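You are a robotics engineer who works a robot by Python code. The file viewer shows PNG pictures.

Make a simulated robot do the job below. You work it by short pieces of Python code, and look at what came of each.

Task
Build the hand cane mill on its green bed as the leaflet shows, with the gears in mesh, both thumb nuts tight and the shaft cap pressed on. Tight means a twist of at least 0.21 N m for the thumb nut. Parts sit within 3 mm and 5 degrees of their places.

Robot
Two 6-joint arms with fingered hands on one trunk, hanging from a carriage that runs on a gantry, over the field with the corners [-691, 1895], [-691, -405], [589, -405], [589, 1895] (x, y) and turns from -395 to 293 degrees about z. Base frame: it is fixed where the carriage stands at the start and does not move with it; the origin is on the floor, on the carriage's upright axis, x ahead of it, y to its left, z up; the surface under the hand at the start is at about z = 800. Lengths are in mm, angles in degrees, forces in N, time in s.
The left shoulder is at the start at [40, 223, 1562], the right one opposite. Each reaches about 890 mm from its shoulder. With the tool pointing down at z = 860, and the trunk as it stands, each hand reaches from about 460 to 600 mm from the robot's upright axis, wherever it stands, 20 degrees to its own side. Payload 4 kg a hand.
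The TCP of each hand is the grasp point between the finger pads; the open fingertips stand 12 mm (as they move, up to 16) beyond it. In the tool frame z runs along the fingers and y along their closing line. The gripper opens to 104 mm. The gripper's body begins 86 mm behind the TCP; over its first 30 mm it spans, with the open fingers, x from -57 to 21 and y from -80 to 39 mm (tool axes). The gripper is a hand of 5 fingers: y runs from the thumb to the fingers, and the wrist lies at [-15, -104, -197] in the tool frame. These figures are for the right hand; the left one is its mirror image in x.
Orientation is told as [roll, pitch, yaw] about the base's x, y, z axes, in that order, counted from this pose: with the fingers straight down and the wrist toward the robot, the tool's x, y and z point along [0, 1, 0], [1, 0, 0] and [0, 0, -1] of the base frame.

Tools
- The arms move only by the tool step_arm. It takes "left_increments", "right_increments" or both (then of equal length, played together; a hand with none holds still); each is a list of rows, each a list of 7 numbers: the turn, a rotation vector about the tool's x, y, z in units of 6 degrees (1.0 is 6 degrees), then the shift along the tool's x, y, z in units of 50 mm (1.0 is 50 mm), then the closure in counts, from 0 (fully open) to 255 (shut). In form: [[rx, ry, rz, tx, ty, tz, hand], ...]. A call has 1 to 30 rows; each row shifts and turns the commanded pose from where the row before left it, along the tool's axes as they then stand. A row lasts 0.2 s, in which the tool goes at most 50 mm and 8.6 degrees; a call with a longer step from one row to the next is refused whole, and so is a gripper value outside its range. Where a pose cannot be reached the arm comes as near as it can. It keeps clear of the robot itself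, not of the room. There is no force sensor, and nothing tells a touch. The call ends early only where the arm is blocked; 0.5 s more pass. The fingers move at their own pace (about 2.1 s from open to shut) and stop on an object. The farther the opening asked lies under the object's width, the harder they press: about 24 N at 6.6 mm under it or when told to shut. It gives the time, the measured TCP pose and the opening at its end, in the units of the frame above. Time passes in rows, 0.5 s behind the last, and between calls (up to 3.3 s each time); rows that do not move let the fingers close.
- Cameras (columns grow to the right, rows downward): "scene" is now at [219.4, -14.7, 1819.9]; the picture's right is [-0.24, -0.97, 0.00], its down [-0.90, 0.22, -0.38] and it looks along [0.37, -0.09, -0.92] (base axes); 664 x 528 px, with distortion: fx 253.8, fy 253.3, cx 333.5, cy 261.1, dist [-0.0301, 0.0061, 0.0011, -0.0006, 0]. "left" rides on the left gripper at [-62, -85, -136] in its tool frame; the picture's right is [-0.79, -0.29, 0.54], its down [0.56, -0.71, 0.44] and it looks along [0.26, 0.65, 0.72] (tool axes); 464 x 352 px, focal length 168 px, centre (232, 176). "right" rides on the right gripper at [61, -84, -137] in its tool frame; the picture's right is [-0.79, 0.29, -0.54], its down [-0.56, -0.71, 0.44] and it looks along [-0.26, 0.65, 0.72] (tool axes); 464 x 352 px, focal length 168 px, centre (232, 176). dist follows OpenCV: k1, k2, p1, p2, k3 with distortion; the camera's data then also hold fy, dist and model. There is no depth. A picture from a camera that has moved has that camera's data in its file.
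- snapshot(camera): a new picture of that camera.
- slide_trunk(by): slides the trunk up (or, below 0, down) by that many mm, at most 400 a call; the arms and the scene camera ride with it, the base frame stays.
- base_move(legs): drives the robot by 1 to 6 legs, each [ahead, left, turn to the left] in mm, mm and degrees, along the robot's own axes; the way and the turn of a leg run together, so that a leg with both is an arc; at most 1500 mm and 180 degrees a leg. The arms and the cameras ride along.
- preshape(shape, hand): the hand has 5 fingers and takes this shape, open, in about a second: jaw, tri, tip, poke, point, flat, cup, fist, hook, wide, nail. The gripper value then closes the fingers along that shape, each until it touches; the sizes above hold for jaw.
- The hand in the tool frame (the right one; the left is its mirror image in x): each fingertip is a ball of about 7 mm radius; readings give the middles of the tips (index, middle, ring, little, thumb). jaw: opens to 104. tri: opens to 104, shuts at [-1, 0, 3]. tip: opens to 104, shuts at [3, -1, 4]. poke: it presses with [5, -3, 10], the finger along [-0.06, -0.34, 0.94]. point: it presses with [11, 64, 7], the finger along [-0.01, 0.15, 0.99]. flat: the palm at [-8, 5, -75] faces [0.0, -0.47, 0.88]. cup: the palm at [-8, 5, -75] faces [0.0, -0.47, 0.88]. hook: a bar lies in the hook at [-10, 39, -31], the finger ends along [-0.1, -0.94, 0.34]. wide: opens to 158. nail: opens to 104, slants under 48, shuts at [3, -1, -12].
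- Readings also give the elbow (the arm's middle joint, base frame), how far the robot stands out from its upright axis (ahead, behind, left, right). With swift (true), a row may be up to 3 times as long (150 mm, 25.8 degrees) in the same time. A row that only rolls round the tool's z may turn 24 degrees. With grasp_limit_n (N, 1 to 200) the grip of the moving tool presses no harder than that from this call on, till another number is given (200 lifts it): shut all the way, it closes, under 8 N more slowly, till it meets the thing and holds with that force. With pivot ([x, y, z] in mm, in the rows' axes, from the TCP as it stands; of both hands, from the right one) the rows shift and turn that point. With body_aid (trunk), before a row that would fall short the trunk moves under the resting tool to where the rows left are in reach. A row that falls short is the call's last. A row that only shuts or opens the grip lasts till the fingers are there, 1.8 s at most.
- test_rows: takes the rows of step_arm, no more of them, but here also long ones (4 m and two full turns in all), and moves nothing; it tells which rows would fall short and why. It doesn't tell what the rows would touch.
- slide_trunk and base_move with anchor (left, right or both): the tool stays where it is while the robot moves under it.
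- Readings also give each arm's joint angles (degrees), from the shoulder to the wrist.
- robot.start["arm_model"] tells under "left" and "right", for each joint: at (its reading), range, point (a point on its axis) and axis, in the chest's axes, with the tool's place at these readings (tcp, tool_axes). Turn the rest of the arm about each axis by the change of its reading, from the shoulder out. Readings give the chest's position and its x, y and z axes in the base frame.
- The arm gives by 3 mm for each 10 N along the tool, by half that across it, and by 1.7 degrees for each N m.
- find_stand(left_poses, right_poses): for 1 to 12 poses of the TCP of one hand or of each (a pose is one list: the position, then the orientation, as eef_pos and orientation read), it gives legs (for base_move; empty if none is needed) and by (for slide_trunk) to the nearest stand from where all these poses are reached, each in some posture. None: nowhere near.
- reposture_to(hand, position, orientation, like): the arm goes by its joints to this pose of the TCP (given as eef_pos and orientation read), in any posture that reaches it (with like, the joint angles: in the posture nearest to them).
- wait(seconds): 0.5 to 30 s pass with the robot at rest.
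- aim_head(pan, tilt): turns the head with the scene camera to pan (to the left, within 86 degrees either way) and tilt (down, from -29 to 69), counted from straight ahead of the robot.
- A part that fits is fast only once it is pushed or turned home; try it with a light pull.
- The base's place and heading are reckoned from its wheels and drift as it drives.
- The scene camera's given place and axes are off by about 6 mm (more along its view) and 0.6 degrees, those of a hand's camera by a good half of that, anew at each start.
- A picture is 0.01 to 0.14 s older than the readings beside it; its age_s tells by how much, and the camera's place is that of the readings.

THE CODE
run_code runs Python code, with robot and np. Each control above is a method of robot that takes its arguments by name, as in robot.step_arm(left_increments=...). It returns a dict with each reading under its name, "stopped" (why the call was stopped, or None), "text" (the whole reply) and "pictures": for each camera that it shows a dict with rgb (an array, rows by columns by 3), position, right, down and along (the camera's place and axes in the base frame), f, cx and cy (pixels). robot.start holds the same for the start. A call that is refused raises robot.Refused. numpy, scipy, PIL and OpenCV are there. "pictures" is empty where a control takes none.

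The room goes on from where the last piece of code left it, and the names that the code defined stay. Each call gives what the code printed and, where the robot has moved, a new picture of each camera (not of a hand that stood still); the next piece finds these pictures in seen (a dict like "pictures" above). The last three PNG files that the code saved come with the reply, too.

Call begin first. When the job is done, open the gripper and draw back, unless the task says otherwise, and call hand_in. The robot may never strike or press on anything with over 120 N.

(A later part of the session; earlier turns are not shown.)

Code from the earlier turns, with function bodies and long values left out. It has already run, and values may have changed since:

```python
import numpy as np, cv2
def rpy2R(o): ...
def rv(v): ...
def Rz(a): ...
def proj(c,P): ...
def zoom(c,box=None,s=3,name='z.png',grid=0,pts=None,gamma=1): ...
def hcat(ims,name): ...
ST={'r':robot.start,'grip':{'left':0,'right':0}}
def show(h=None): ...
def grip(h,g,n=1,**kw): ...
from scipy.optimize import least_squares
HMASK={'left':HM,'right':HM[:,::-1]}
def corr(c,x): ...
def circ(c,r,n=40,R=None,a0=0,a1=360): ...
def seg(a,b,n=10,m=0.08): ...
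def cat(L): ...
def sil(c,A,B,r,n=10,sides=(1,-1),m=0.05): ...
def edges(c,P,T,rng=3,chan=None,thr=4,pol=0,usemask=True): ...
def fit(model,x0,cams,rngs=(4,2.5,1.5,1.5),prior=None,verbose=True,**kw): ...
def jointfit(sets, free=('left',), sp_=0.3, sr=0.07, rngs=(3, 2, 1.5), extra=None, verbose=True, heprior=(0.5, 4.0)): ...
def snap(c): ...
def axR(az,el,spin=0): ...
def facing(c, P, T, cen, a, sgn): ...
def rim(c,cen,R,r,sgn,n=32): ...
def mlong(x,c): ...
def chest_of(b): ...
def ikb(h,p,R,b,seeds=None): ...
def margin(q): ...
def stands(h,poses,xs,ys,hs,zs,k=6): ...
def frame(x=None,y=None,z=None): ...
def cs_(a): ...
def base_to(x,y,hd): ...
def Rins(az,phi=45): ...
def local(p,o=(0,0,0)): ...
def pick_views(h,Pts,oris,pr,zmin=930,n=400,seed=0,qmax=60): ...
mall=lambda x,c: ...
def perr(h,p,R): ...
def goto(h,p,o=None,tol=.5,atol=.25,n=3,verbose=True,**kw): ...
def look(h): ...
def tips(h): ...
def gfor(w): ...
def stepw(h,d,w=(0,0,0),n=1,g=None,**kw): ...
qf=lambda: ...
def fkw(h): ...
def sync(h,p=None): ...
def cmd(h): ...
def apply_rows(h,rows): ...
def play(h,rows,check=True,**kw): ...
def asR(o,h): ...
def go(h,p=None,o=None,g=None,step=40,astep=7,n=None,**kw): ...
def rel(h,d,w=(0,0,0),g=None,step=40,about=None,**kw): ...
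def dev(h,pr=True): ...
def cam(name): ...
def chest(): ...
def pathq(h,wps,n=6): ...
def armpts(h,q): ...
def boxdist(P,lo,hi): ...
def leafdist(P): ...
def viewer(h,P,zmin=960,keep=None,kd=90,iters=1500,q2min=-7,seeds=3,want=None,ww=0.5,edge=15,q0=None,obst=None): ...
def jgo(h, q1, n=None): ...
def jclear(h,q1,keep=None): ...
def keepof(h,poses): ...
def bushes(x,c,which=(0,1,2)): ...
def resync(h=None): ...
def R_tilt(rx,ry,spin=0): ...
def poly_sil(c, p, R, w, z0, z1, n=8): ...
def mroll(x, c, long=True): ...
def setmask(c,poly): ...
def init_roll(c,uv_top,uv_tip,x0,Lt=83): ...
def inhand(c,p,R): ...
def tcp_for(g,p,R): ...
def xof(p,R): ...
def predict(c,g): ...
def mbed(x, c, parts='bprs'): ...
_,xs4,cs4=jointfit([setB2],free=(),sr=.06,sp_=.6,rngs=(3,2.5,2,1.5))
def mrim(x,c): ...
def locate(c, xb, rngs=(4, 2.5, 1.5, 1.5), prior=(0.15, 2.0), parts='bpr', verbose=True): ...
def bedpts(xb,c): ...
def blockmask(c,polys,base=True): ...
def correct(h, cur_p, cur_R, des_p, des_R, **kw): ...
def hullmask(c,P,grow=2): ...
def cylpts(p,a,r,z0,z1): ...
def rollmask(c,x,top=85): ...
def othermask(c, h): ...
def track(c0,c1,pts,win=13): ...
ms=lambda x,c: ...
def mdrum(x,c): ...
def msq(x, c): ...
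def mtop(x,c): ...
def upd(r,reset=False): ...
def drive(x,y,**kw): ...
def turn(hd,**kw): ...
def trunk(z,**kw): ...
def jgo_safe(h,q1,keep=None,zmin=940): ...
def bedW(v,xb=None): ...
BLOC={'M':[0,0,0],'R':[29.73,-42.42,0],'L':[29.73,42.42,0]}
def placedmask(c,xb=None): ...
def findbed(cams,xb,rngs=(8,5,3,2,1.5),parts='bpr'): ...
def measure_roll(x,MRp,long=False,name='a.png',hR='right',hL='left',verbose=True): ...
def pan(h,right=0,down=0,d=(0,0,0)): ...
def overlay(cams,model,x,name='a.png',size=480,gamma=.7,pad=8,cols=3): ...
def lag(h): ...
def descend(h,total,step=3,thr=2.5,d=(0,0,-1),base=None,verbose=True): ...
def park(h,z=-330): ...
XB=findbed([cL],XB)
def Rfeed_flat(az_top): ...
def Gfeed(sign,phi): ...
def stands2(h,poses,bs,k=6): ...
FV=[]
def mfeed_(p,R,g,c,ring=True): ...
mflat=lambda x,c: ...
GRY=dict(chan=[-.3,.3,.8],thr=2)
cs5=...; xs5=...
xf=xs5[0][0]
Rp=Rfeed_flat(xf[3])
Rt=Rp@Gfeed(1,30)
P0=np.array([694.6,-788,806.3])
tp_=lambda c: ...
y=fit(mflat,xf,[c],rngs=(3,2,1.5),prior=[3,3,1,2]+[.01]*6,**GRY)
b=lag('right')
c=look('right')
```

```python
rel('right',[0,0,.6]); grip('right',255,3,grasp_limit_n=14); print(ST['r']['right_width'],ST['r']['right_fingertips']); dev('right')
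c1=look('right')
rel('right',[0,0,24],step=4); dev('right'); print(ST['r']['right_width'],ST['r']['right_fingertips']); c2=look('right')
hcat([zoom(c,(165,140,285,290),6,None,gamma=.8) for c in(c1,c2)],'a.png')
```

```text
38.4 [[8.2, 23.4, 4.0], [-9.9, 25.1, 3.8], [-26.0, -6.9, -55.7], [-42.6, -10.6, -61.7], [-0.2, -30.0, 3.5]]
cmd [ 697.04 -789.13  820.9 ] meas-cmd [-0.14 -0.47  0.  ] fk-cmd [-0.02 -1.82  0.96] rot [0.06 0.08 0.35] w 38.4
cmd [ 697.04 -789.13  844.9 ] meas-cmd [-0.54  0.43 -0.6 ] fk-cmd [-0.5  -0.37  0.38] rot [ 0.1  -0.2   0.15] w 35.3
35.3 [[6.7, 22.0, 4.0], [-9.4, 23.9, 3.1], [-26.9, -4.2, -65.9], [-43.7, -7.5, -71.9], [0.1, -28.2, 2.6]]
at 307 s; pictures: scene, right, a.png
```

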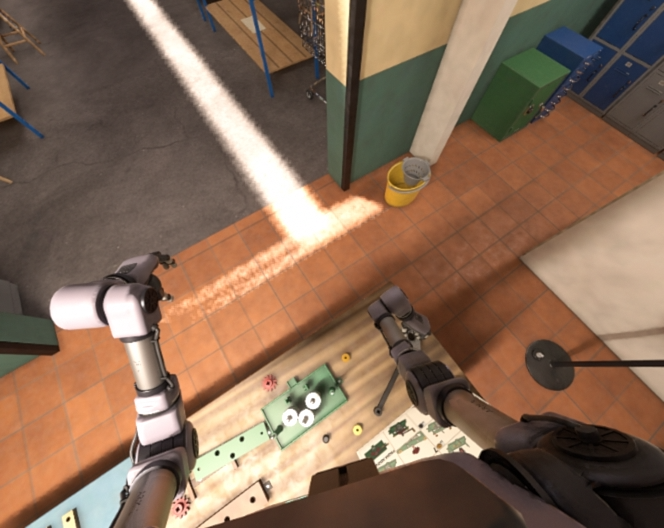

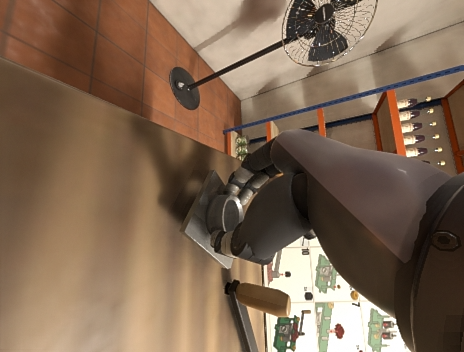

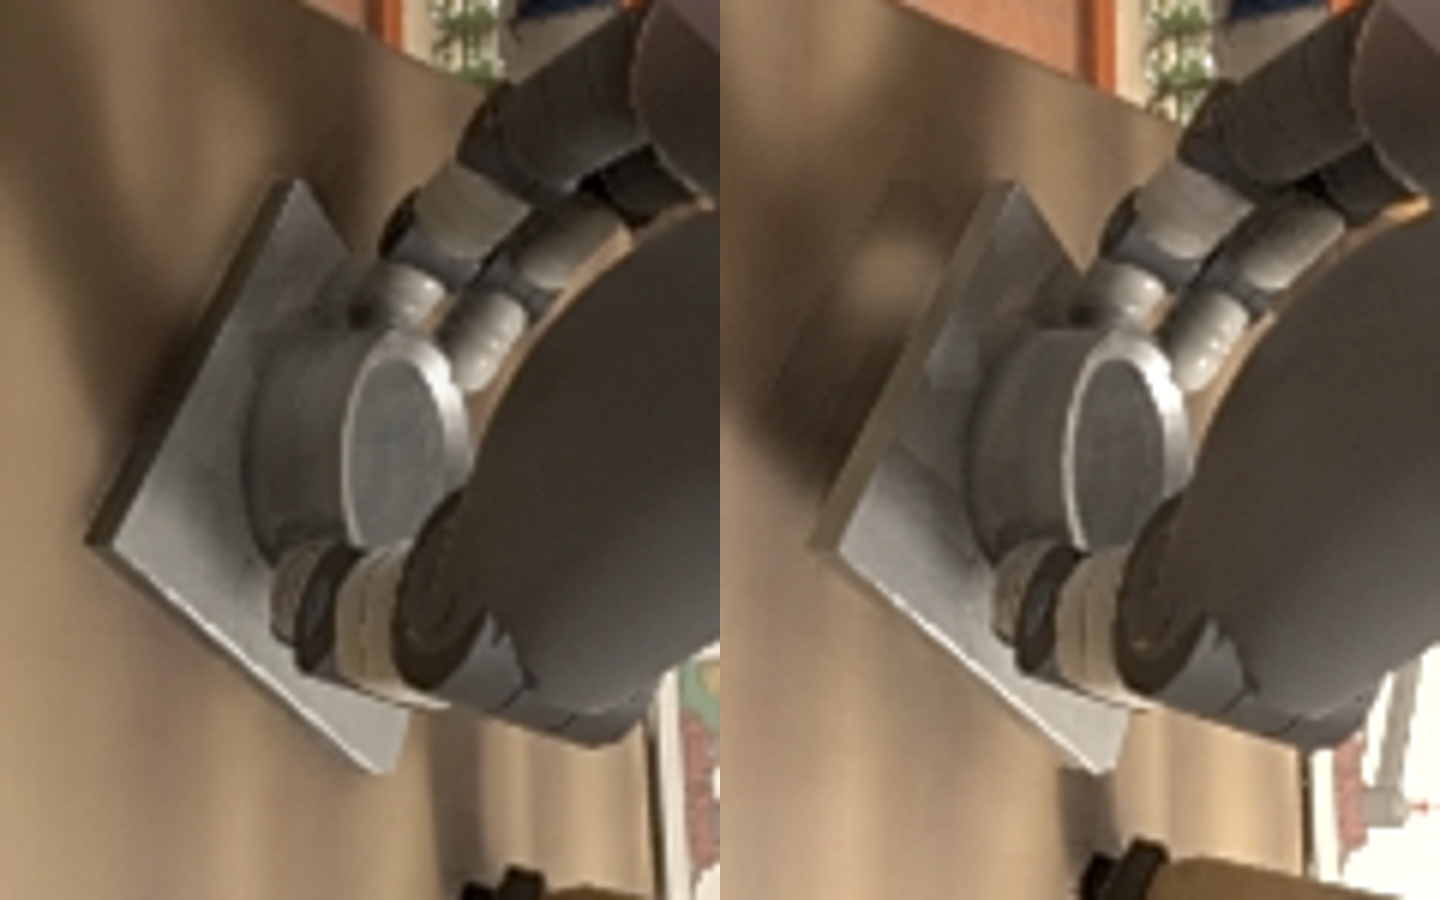

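```python
go('right',[715,-805,950],rpy2R([-15,0,-127]),step=20,astep=4)
pN,RN=local([330,-330,-480]); pF,RF=local([250,-170,-470]); RF=chest()[1]@Rz(-45)@Gfeed(1,30)
pathq('right',[([790,-850,1050],[0,0,-70]),(pN,RN),(pF,RF)],5)
```

```text
[-10  -5  90 -39 -95  93] 0.0 | [-12  -5  96 -41 -89  83] 0.0 | [-14  -4 102 -39 -82  73] 0.0 | [-16  -2 107 -35 -77  63] 0.0 | [-18   1 113 -28 -72  54] 0.0 | 
[-21   4 116 -22 -68  45] 0.0 | [-23   6 120 -15 -66  37] 0.0 | [-25  10 123  -8 -64  28] 0.0 | [-27  15 125   1 -62  21] 0.0 | [-29  20 127   9 -60  14] 0.0 | 
[-31  29 129  29 -60  13] 0.0 | [-30  36 128  50 -60   7] 0.0 | [-26  37 124  70 -64  -2] 0.0 | [-21  33 117  83 -74 -11] 0.0 | [-15  26 108  92 -87 -16] 0.0 |
at 309 s; pictures: scene, right
```

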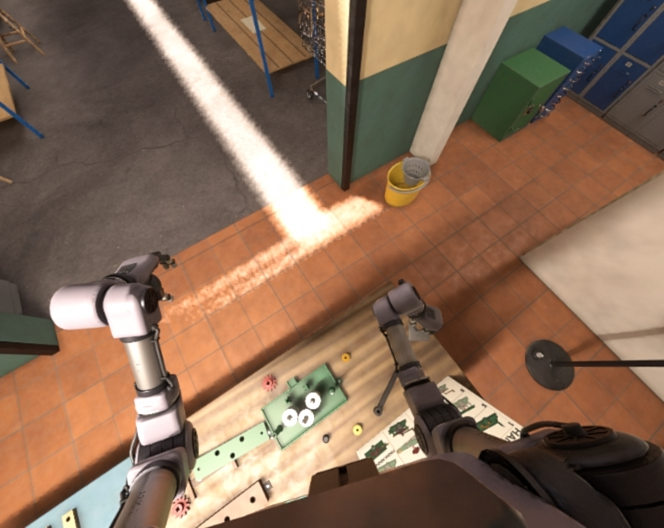

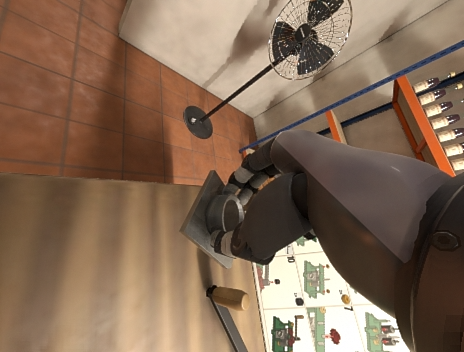

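```python
go('right',[790,-850,1050],[0,0,-70],step=20,astep=5); go('right',pN,RN,step=20,astep=5); go('right',pF,RF,step=20,astep=5); dev('right')
drive(505,-370); turn(45); show(); print(ST['r']['right_fingertips'])
```

```text
cmd [ 758.5  -642.24 1088.23] meas-cmd [ 0.8  -1.56  0.37] fk-cmd [-0.28 -1.22  0.66] rot [-0.08  0.19  0.32] w 33.6
left [622.4, 223.8, 1227.5] [-0.4, -0.1, 44.8] w 70.3 tri q [11.2, 18.8, 0.0, 120.0, 17.0, -92.7, 9.6] elb [366.2, -38.1, 1247.0]
right [802.9, -315.5, 1088.9] [59.9, 0.2, 90.0] w 33.9 tri q [-14.8, 26.2, 0.0, 108.0, 91.5, -87.3, -16.3] elb [763.5, -642.3, 1253.5]
base [506.9, -366.3, 44.9] chest [505.0, -367.9, 1557.4] t 322.3
[[6.7, 22.0, 4.0], [-10.2, 23.8, 3.0], [-26.9, -4.2, -65.9], [-43.7, -7.5, -71.9], [-0.1, -27.7, 2.8]]
at 322 s; pictures: scene, right, left
```

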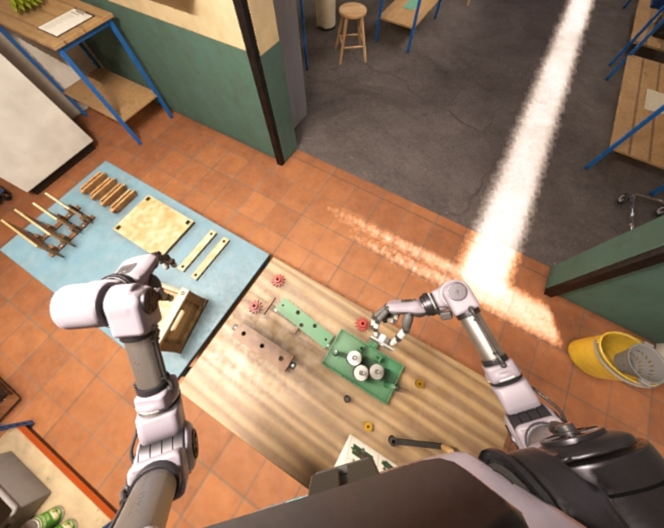

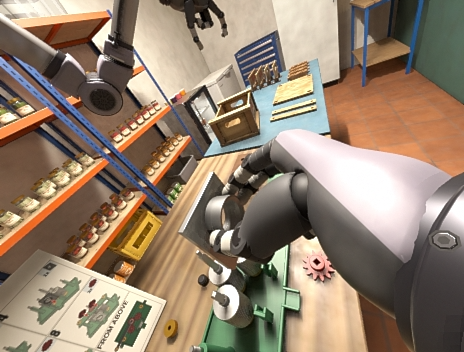

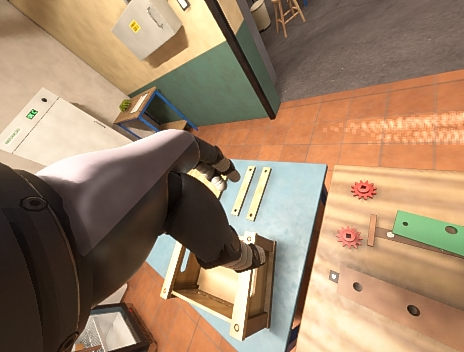

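```python
trunk(1490)
Ri=Gfeed(1,30)
K=keepof('right',[(np.array([784,-323,z]),Ri) for z in(870,940,1020)])
OBST=[([330,250,800],[680,620,960]),([645,-460,800],[800,-190,950]),([680,-335,800],[705,-312,992]),([615,-700,800],[655,-660,892])]
vw=viewer('left',[[768,-323,830],[768,-323,990],[690,-323,905],[768,-280,864],[830,-323,830]],zmin=880,keep=K,want=[0,-.85,-.5],ww=1.0,edge=35)
```

```text
0.38 [ 20.  -6.  65.  52. -89.  -4.] [802.59 -54.94 964.25] [-63.88  20.07   7.84] cam [ 749.84   33.5  1101.95]
0.38 [ 22.  -5.  66.  41. -91.   5.] [797.19  -9.13 966.74] [-55.15  29.2   15.36] cam [ 765.95   61.3  1120.46]
0.37 [ 14.  -6.  73.  52. -92.  17.] [789.87 -70.65 974.85] [-72.45  34.22  13.86] cam [ 749.71   33.75 1105.44]
at 324 s; pictures: scene, right, left
```

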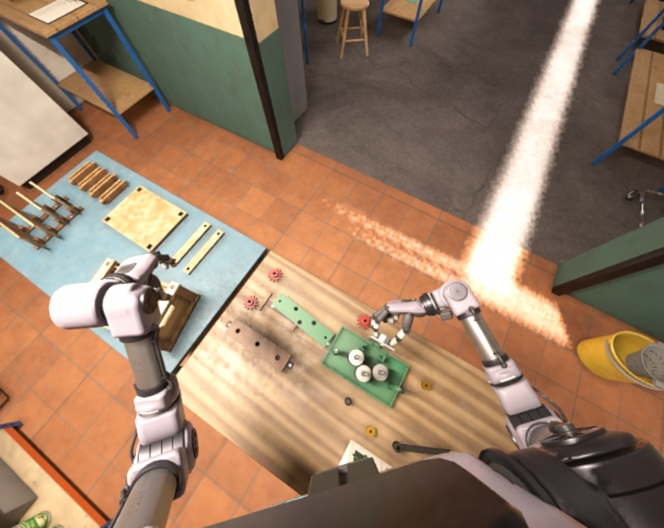

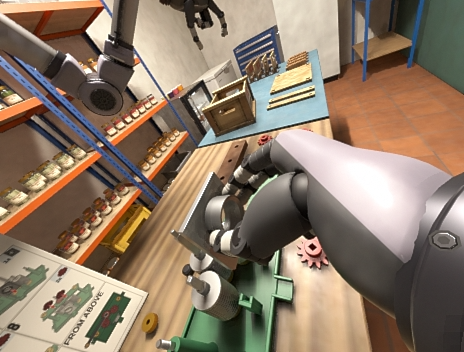

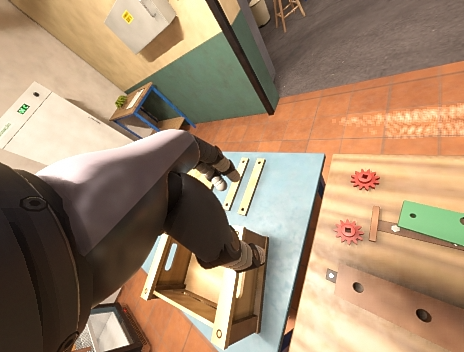

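```python
c3=cam('right'); print(ST['r']['right_fingertips'],ST['r']['right_width'])
go('left',[740,120,1120],rpy2R([-30,10,25])); jgo_safe('left',vw[0][1],keepof('right',[cmd('right')]),zmin=875)
c4=look('right'); cL=cam('left'); print(ST['r']['right_fingertips'],ST['r']['right_width'])
hcat([zoom(c,(160,140,270,290),5,None,gamma=.8) for c in(c2,c3,c4)],'a.png')
zoom(cL,(280,60,464,300),5,'b.png',gamma=.8)
```

```text
[[6.7, 22.0, 4.0], [-10.2, 23.8, 3.0], [-26.9, -4.2, -65.9], [-43.7, -7.5, -71.9], [-0.1, -27.7, 2.8]] 33.9
min hand z, arm z, leaf(hand,arm), other, boxes [ 882.86 1039.51  411.14  330.21  165.52  118.8   119.41  233.11  577.49]
[[6.7, 22.0, 4.0], [-10.4, 24.4, 3.1], [-26.9, -4.2, -65.9], [-43.7, -7.5, -71.9], [0.5, -27.6, 2.8]] 34.4
at 328 s; pictures: scene, left, a.png, b.png
```

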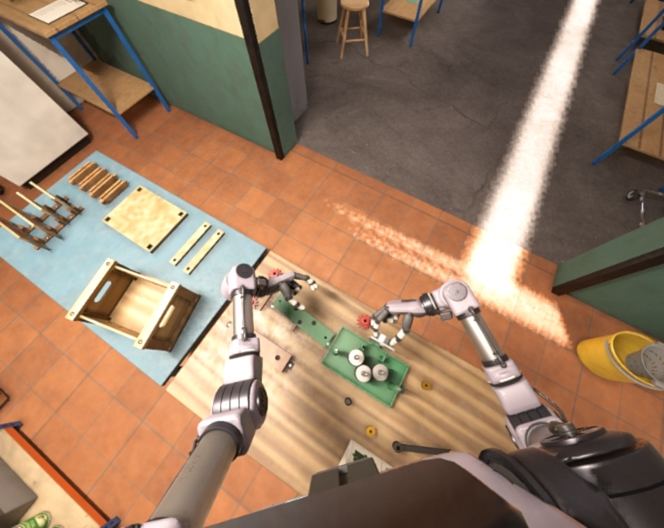

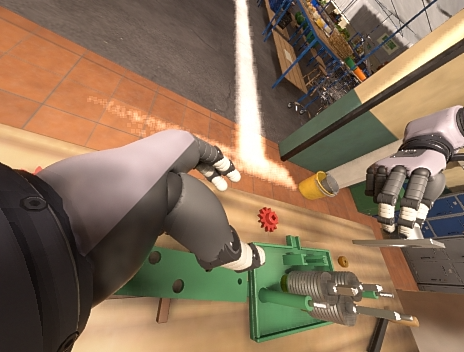

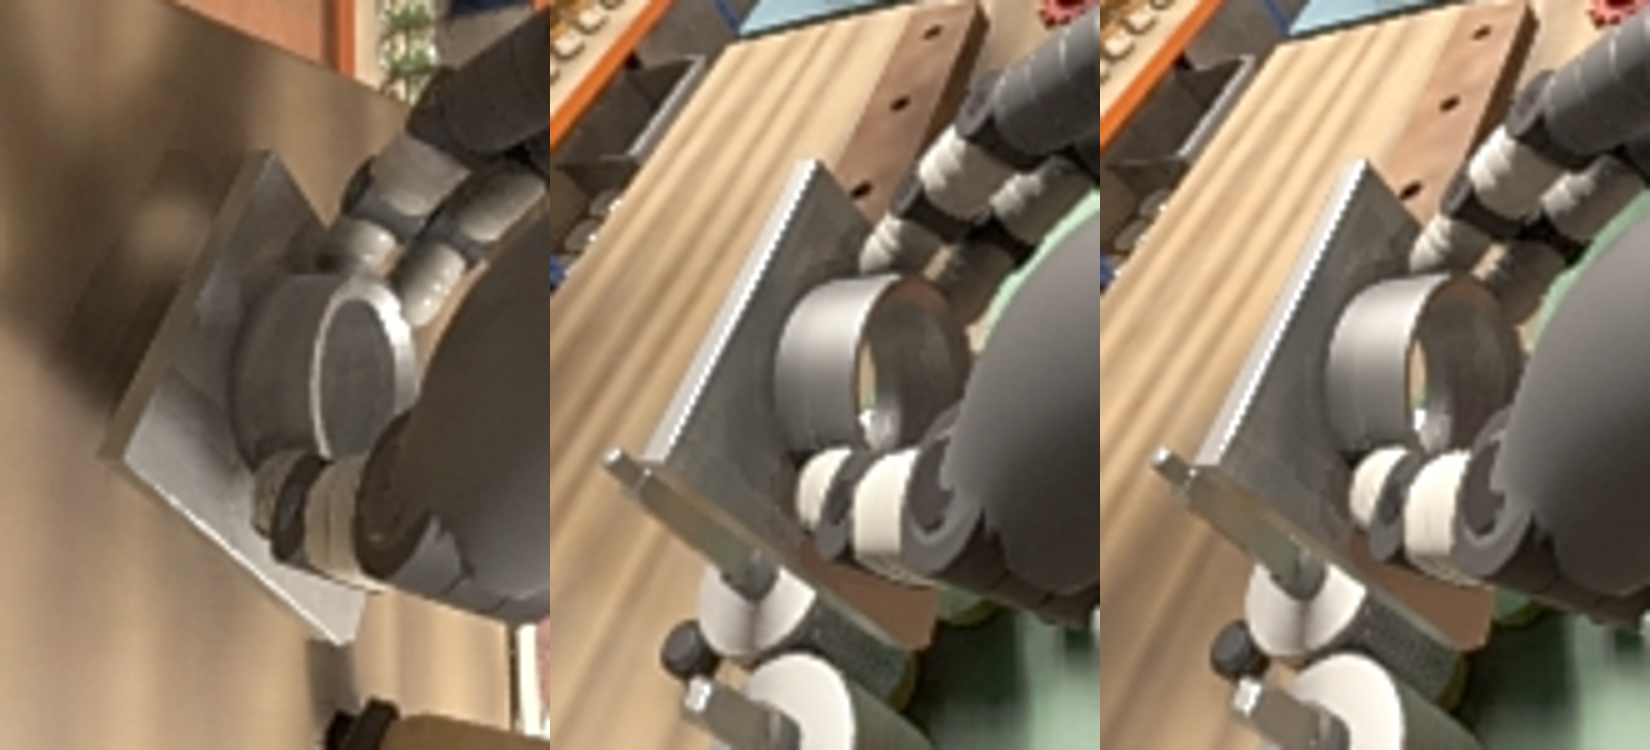

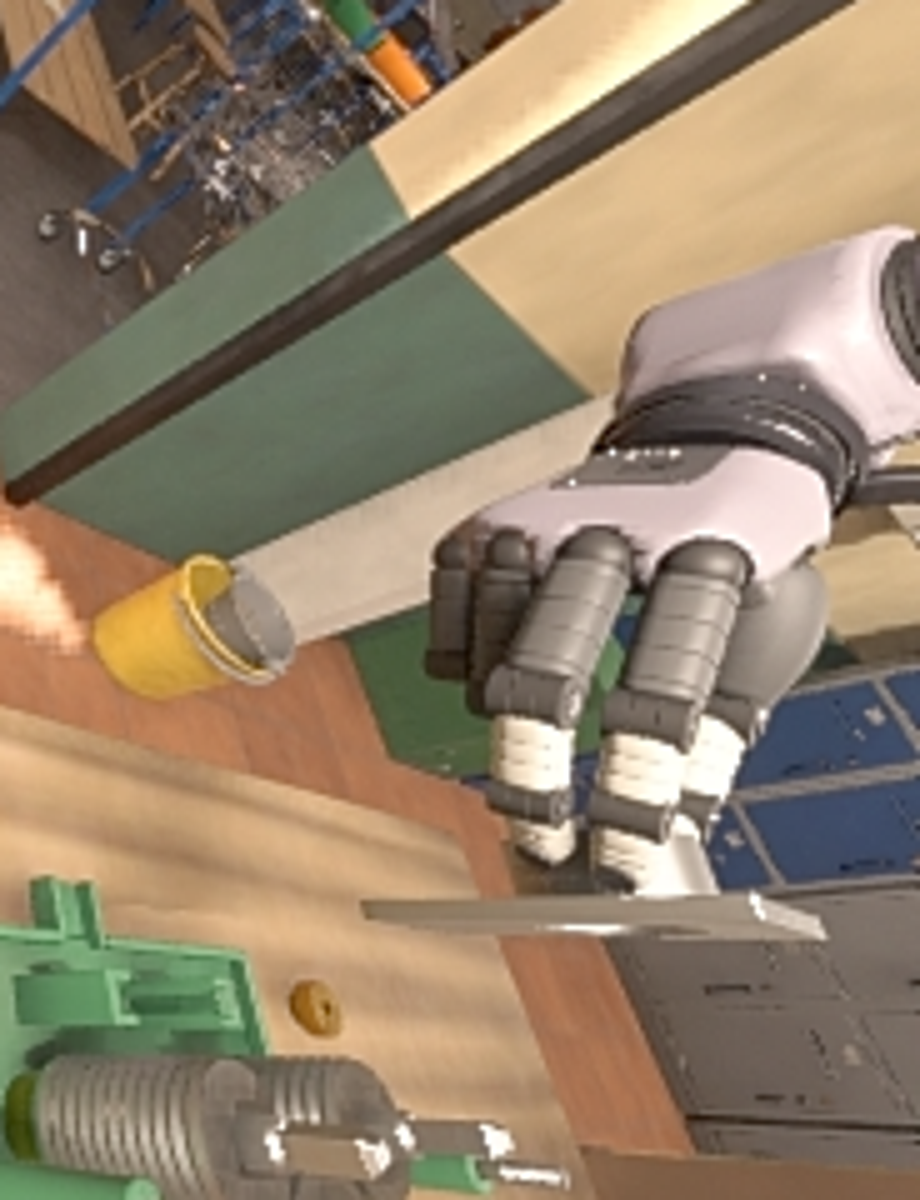

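```python
def mguide(x,c,g=None):
    xg,hw,yi,yo,zt=x[4:] if len(x)>4 else GG; W=lambda v:bedW(v,x); M=[]; v=Rz(-x[3])@(c['position']-x[:3])
    for s in(1,-1):
        M+=[seg(W([xg-hw,s*yo,zt]),W([xg+hw,s*yo,zt]),6,.15),seg(W([xg-hw,s*yi,zt]),W([xg-hw,s*yo,zt]),5,.15),seg(W([xg+hw,s*yi,zt]),W([xg+hw,s*yo,zt]),5,.15)]
        for yy in(yi,yo):
            a,b=seg(W([xg+hw,s*yy,-10]),W([xg+hw,s*yy,zt]),6,.1)
            if v[0]<xg+hw and (v[1]-s*yy)*s*(1 if yy==yo else -1)<0: a=np.tile(c['position']-c['along']*100+1e-3,(6,1))
            M.append((a,b))
    return cat(M)
xg=fit(mguide,np.r_[xs4[0][0][:4],75.5,9.5,29,43.5,27],cs4[0],rngs=(2,1.5,1.5),prior=[.01]*4+[2,2,2,2,3],chan=[.2,.8,0],thr=1.5); GG=xg[4:]
overlay(cs4[0][:1]+cs4[0][2:4],mguide,xg,'b.png',size=520,gamma=.5)
def mtops(x,c):
    return cat([circ(bedW(np.array(BLOC[k])+[0,0,69],x),24.35,30) for k in 'MRL'])
def locate(c,xb,rngs=(4,2.5,1.5,1.5),prior=(.12,2.5),parts='prdg',verbose=True,mask=None):
    y=np.zeros(6); pr=np.array([prior[0]]*3+[prior[1]]*3); ms=[]
    m0=mask if mask is not None else c.get('mask',HMASK[c['h']])
    if 'p' in parts: ms.append((lambda cc:mbed(xb,cc,'p'),{},True))
    if 'r' in parts: ms.append((lambda cc:mrim(xb,cc),dict(chan=[-1,1,0],thr=3),True))
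    if 'd' in parts: ms.append((lambda cc:mtops(xb,cc),{},False))
    if 'g' in parts: ms.append((lambda cc:mguide(xb,cc),dict(chan=[.2,.8,0],thr=2),True))
    for rng in rngs:
        cc=corr(c,y); mp_=m0|placedmask(cc,xb)
        E=[(m(cc)[0],)+edges(dict(cc,mask=mp_ if pm else m0),*m(cc),rng,**kw) for m,kw,pm in ms]
        f=lambda y: np.concatenate([((proj(corr(c,y),P)-e)*n).sum(1)[ok] for P,e,n,ok in E])
        def g(y):
            r=f(y)/max(.3,rng/8); return np.r_[np.sign(r)*np.sqrt(2*np.log1p(r*r/2)),y/pr]
        y=least_squares(g,y,method='lm').x
    cc=corr(c,y)
    if verbose: print('locate',c['h'],'rot',y[:3],'shift',cc['position']-c['position'],'n',[int(e[3].sum()) for e in E],'med',np.round(np.median(abs(f(y))),2))
    return cc
def bedpts(xb,c): return np.r_[mbed(xb,c,'p')[0],mrim(xb,c)[0],mtops(xb,c)[0],mguide(xb,c)[0]]
MF=[[(464,160),(330,130),(280,125),(220,165),(220,194),(245,200),(240,222),(208,228),(208,256),(270,270),(330,238),(400,352),(464,352)]]
def feedmask(c,p,R):
    return hullmask(c,np.array([p+R@[a,b,d] for a in(-4,0) for b in(-36,36) for d in(-56,34)]))|hullmask(c,cylpts(p,R[:,0],22,0,19))
setmask(c4,MF); p0=c4['tcp'][0]-[14.5,0,2]
cRb=locate(c4,XB,rngs=(8,5,3,2,1.5),prior=(.15,6),mask=c4['mask']|feedmask(c4,p0,np.eye(3))); cLb=locate(cL,XB,rngs=(8,5,3,2,1.5),prior=(.15,6),mask=HMASK['left']|othermask(cL,'right')|feedmask(cL,p0,np.eye(3)))
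overlay([cRb,cLb],lambda x,c:(bedpts(XB,c),None),None,size=700)
```

```text
fit [ 692.85 -323.7   837.1     0.     74.67   10.05   29.66   43.59   27.7 ] sd [0.01 0.01 0.01 0.01 0.06 0.06 0.1  0.06 0.22] n [37, 21, 50, 40, 44] med 0.18
locate right rot [ 0.16 -0.07  0.15] shift [-2.88  1.4   0.72] n [14, 4, 41, 16] med 0.18
locate left rot [0.23 0.06 0.01] shift [-2.55  0.28 -0.4 ] n [16, 47, 64, 41] med 0.16
at 328 s; pictures: b.png, a.png
```

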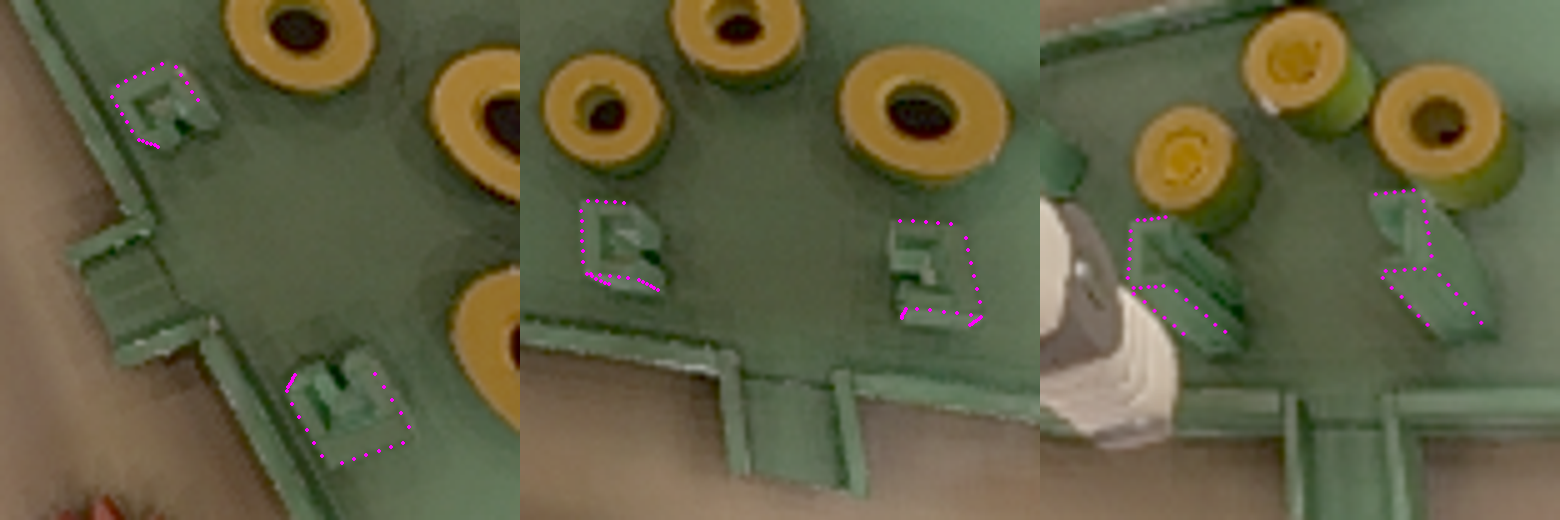

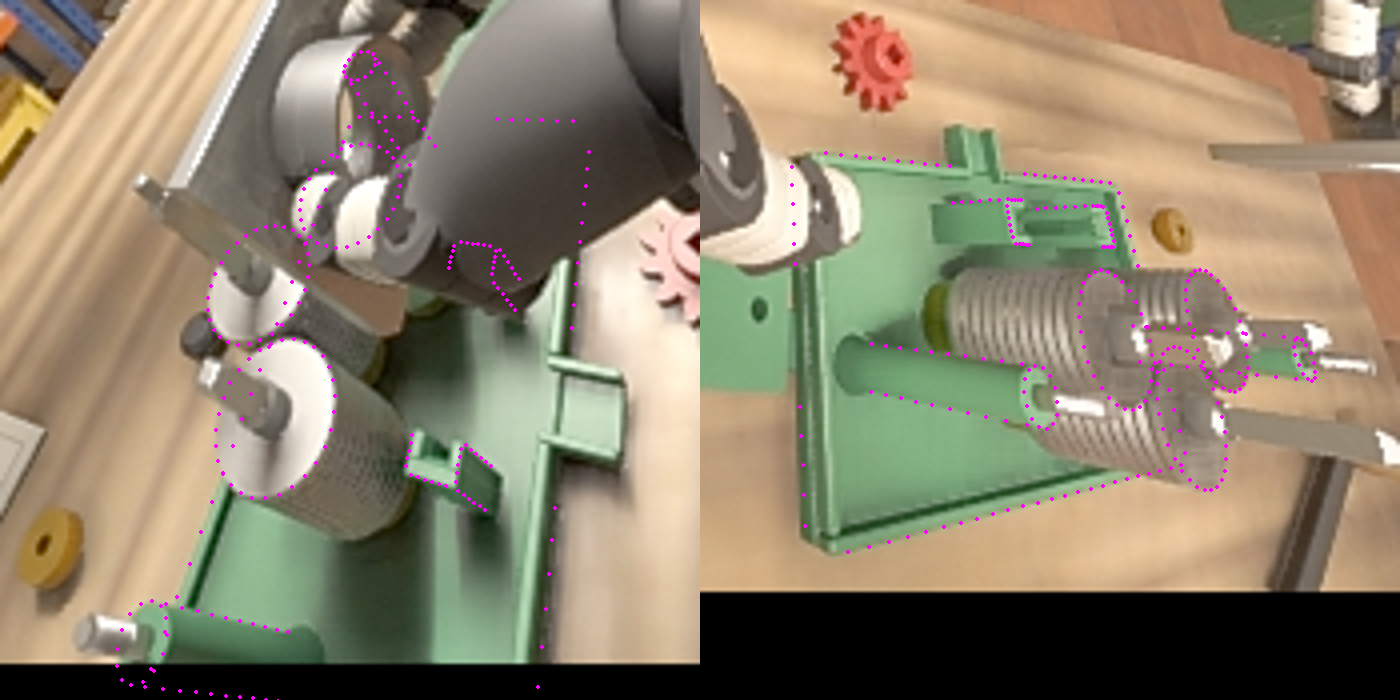

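```python
def hid(c,n): return (np.tile(c['position']-c['along']*100+1e-3,(n,1)),np.tile([0,0,1.],(n,1)))
def boxsil(c,p,R,lo,hi,n=10,allvis=False,m=.08,minlen=8):
    v=R.T@(c['position']-p); B=[lo,hi]; M=[]
    for a in range(3):
        if hi[a]-lo[a]<minlen: continue
        b,d=(a+1)%3,(a+2)%3
        for i in(0,1):
            for j in(0,1):
                f1=(v[b]-B[i][b])*(2*i-1)>0; f2=(v[d]-B[j][d])*(2*j-1)>0
                A=np.zeros(3); A[b]=B[i][b]; A[d]=B[j][d]; A2=A.copy(); A[a]=lo[a]; A2[a]=hi[a]
                ok=(f1 or f2) if allvis else (f1!=f2)
                M.append(seg(p+R@A,p+R@A2,n,m) if ok else hid(c,n))
    return cat(M)
def fit(model,x0,cams,rngs=(4,2.5,1.5,1.5),prior=None,verbose=True,**kw):
    x=np.array(x0,float); x0=x.copy(); pr=np.full(len(x),50.) if prior is None else np.array(prior,float)
    for rng in rngs:
        E=[edges(c,*model(x,c),rng,**kw) for c in cams]
        def f(y):
            out=[]
            for c,(e,n,ok) in zip(cams,E):
                P=model(y,c)[0]; r=((proj(c,P)-e)*n).sum(1); r[(P-c['position'])@c['along']<0]=0; out.append(r[ok])
            return np.concatenate(out)
        def g(y):
            r=f(y)/max(.3,rng/8); return np.r_[np.sign(r)*np.sqrt(2*np.log1p(r*r/2)),(y-x0)/pr]
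        s=least_squares(g,x,x_scale=1.0,method='lm'); x=s.x
    r=f(x); sd=np.sqrt(np.diag(np.linalg.inv(s.jac.T@s.jac)))
    if verbose: print('fit',x,'sd',sd,'n',[int(e[2].sum()) for e in E],'med',np.round(np.median(abs(r)),2) if len(r) else None)
    return x
def mfeed(x,c):
    p=np.array(x[:3]); R=rv(x[3:6]); Rr=R@frame(x=[0,1,0],z=[1,0,0]); t=x[6]
    M=[boxsil(c,p,R,[-t,-35.66,-55.3],[0,35.66,33.2],12,allvis=(c['h']=='right'))]
    if c['h']=='right': M+=[circ(p+R[:,0]*18,21.2,28,Rr),rim(c,p,Rr,21.2,-1,28),sil(c,p,p+R[:,0]*18,21.2,5)]
    return cat(M)
def measure_feed(x,rngs=(5,4,3,2,1.5)):
    cR=setmask(look('right'),MF); cL=cam('left'); mL=HMASK['left']|othermask(cL,'right')
    cRb=locate(cR,XB,rngs=(6,4,3,2,1.5),prior=(.15,4),mask=cR['mask']|feedmask(cR,x[:3],rv(x[3:6]))); cLb=locate(cL,XB,rngs=(4,3,2,1.5),prior=(.15,4),mask=mL|feedmask(cL,x[:3],rv(x[3:6]))); cLb['mask']=mL
    x=fit(mfeed,x,[cRb,cLb],rngs=rngs,prior=[4,4,4,4,4,4,.3]); R=rv(x[3:6])
    for s in(1,-1): print('bottom corner (bed frame)',Rz(-XB[3])@(x[:3]+R@[-x[6]/2,s*35.66,-55.3]-XB[:3])-[74.7,0,27.7])
    overlay([cRb,cLb],lambda x,c:cat([mfeed(x,c),mguide(XB,c)]),x,size=740)
    return x,cRb,cLb
sh=cRb['position']-c4['position']
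des=bedW([76.7,0,27.7+55.3+22]); rel('right',des-(p0+sh),step=12); dev('right')
x,cRb,cLb=measure_feed(np.r_[des+[0,-2,0],0,0,0,4])
```

```text
cmd [ 786.62 -325.38  943.44] meas-cmd [ 1.08 -0.22 -0.04] fk-cmd [-0.33 -0.11  0.14] rot [ 0.1  0.1 -0.1] w 34.4
locate right rot [0.03 0.04 0.27] shift [-2.7   1.49  1.91] n [27, 6, 27, 17] med 0.21
locate left rot [0.17 0.11 0.03] shift [-2.31  0.73 -0.58] n [17, 41, 71, 35] med 0.15
fit [ 768.32 -324.62  937.53    1.85   -5.29   -0.68    5.15] sd [0.11 0.1  0.14 0.21 0.2  0.2  0.2 ] n [49, 43] med 0.22
bottom corner (bed frame) [ 4.34 36.33 18.89]
bottom corner (bed frame) [  3.55 -34.94  16.55]
at 330 s; pictures: scene, right, a.png
```

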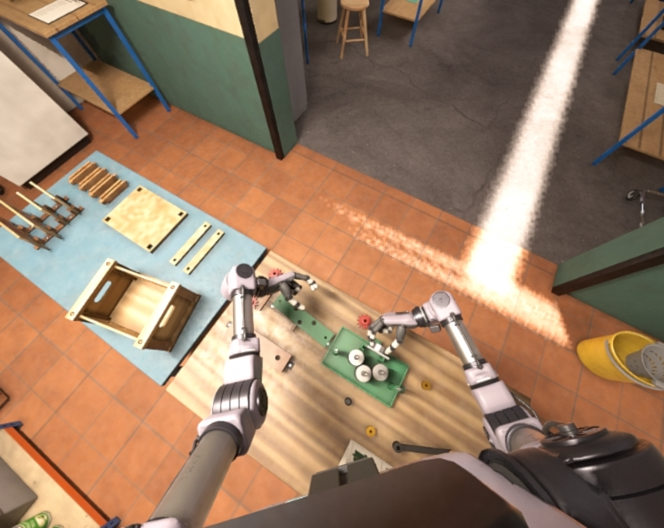

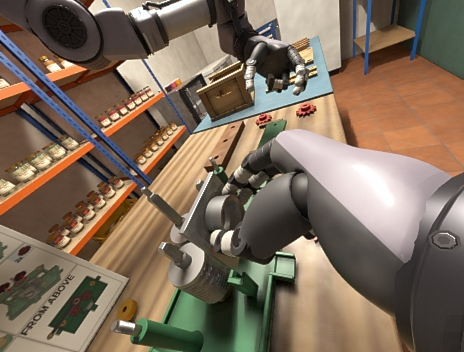

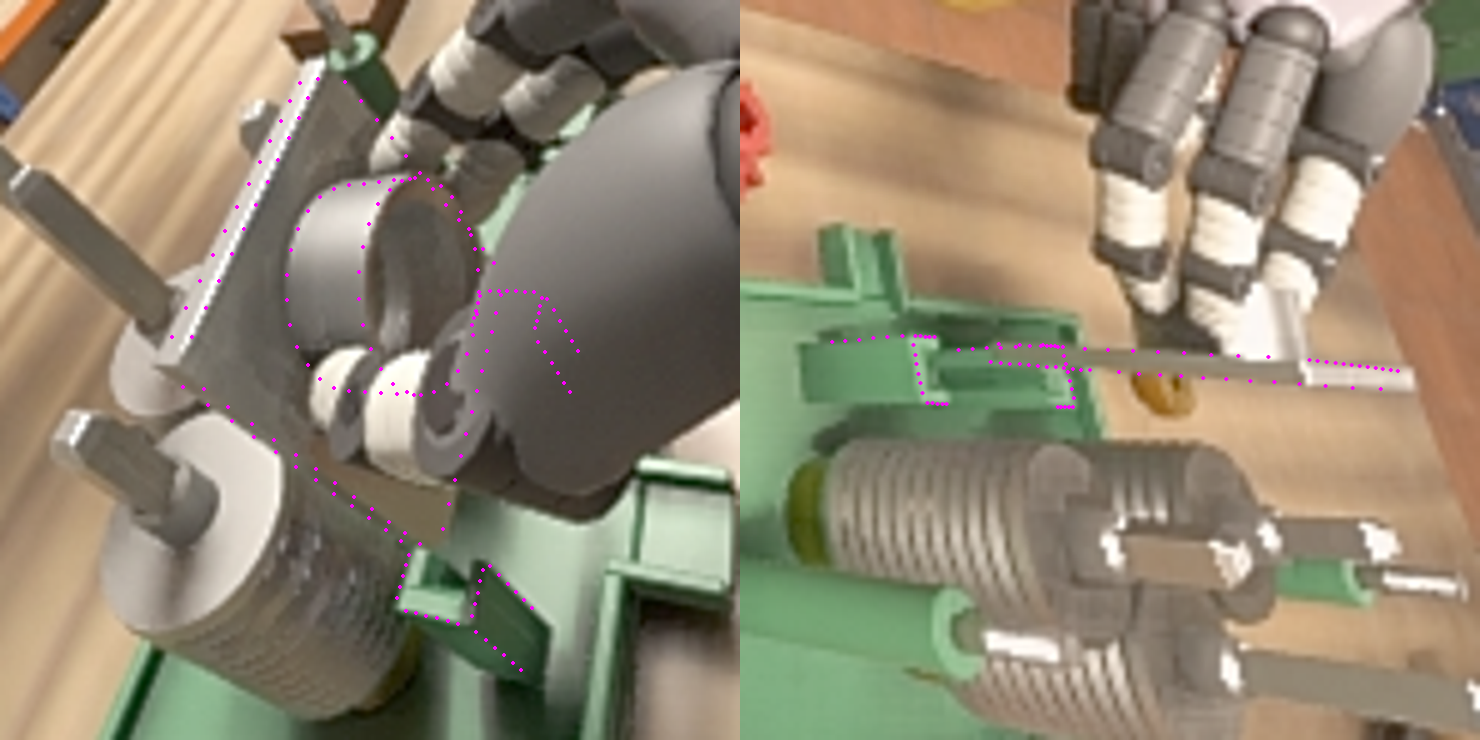

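```python
Rbed=Rz(XB[3]); des=bedW([74.7+2.3,0,27.7+55.3+16])
correct('right',x[:3],rv(x[3:6]),des,Rbed,step=6,astep=2); rel('right',[0,0,-13],step=5); dev('right')
def mfeed(x,c):
    p=np.array(x[:3]); R=rv(x[3:6]); Rr=R@frame(x=[0,1,0],z=[1,0,0]); t=x[6]
    M=[boxsil(c,p,R,[-t,-35.66,-55.3],[0,35.66,33.2],12,allvis=(c['h']=='right'))]
    if c['h']=='right': M+=[circ(p+R[:,0]*x[7],21.2,28,Rr),rim(c,p,Rr,21.2,-1,28),sil(c,p,p+R[:,0]*18,21.2,5)]
    return cat(M)
def measure_feed(x,rngs=(3,2,1.5,1.5)):
    cR=setmask(look('right'),MF); cL=cam('left'); mL=HMASK['left']|othermask(cL,'right')
    cRb=locate(cR,XB,rngs=(6,4,3,2,1.5),prior=(.15,4),mask=cR['mask']|feedmask(cR,x[:3],rv(x[3:6]))); cLb=locate(cL,XB,rngs=(4,3,2,1.5),prior=(.15,4),mask=mL|feedmask(cL,x[:3],rv(x[3:6]))); cLb['mask']=mL
    x=fit(mfeed,x,[cRb,cLb],rngs=rngs,prior=[4,4,4,4,4,4,.3,1.5]); R=rv(x[3:6])
    for s in(1,-1): print('bottom corner (bed frame)',Rz(-XB[3])@(x[:3]+R@[-x[6]/2,s*35.66,-55.3]-XB[:3])-[74.7,0,27.7])
    overlay([cRb,cLb],lambda x,c:cat([mfeed(x,c),mguide(XB,c)]),x,size=740)
    return x,cRb,cLb
x,cRb,cLb=measure_feed(np.r_[des-[0,0,13],0,0,0,4.5,19.5])
```

```text
cmd [ 787.99 -323.89  927.06] meas-cmd [ 0.21  0.29 -0.16] fk-cmd [-0.45 -0.17 -0.77] rot [ 0.32  0.   -0.12] w 35.5
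locate right rot [ 0.22 -0.21  0.02] shift [-2.97  1.75  0.72] n [37, 7, 30, 19] med 0.25
locate left rot [ 0.21  0.12 -0.01] shift [-2.45  1.58 -0.58] n [19, 39, 72, 27] med 0.17
fit [ 769.48 -323.43  923.73   -0.61   -0.31   -0.19    5.46   19.61] sd [0.11 0.1  0.13 0.23 0.16 0.2  0.16 0.18] n [54, 39] med 0.2
bottom corner (bed frame) [ 0.27 35.17  3.5 ]
bottom corner (bed frame) [ -0.01 -36.15   4.26]
at 333 s; pictures: scene, right, a.png
```

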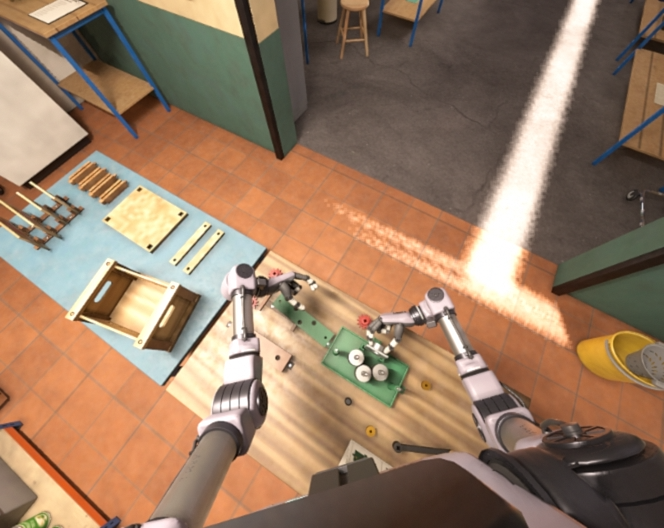

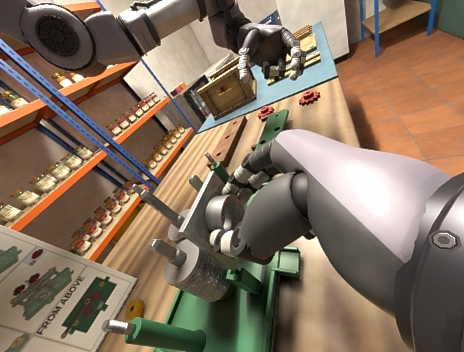

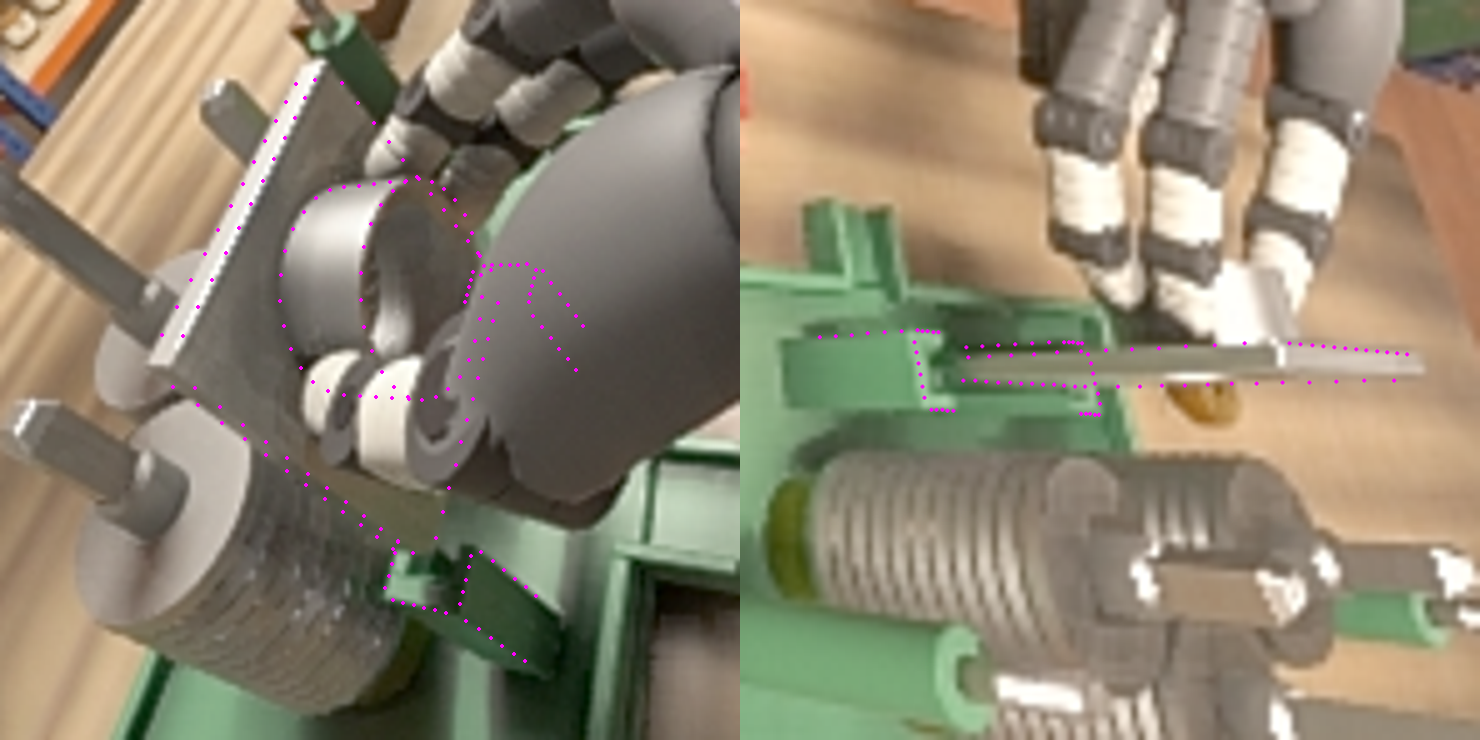

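```python
TPf=[(182,231),(213,173),(207,205)]; ref=cRb
rel('right',[0,.4,0],[.4,.2,0]); b=lag('right'); tot=0
for i in range(5):
    s,e=descend('right',10 if i<4 else 7,3.4,2.2,base=b); tot+=s; c=look('right'); d=track(ref,c,TPf,9); print(tot,d.ravel())
    if e>2.2: break
x2,cRb,cLb=measure_feed(x-np.r_[0,0,tot-e,np.zeros(5)])
```

```text
descend (travel, held back) [(3.4, -1.2), (6.8, -0.9), (10.0, -0.7)] lateral [ 0.27 -0.43  0.  ] cmd [ 787.99 -323.49  917.06]
10.0 [ 0.08  1.04 -0.4   0.66 -0.25  0.61]
descend (travel, held back) [(3.4, -0.5), (6.8, -0.4), (10.0, -0.3)] lateral [-0.38 -1.82  0.  ] cmd [ 787.99 -323.49  907.06]
20.0 [-16.49  13.38  -0.44   0.6    0.15   0.23]
descend (travel, held back) [(3.4, -0.4), (6.8, -0.1), (10.0, -0.3)] lateral [-0.12 -0.3   0.  ] cmd [ 787.99 -323.49  897.06]
30.0 [-25.08  11.37  -0.04  -0.39  -0.7    0.86]
descend (travel, held back) [(3.4, -0.1), (6.8, -0.6), (10.0, -0.4)] lateral [-0.36 -1.    0.  ] cmd [ 787.99 -323.49  887.06]
40.0 [-33.11   5.69  -0.53   0.79  -0.05   0.14]
descend (travel, held back) [(3.4, -0.6), (6.8, 0.2), (7.0, 0.2)] lateral [-0.06 -0.7   0.  ] cmd [ 787.99 -323.49  880.06]
47.0 [-21.49  13.7   -7.45  -6.85   0.27   0.24]
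locate right rot [ 0.14 -0.35  0.14] shift [-2.46  2.   -0.35] n [41, 4, 77, 7] med 0.22
locate left rot [0.21 0.11 0.04] shift [-2.42  0.74 -0.51] n [18, 31, 69, 17] med 0.16
fit [ 769.39 -322.65  876.15    0.62   -0.61    0.54    6.02   19.33] sd [0.14 0.11 0.15 0.21 0.26 0.21 0.17 0.19] n [55, 29] med 0.22
bottom corner (bed frame) [ -0.28  37.11 -43.33]
bottom corner (bed frame) [  0.36 -34.2  -44.1 ]
at 345 s; pictures: scene, right, a.png
```

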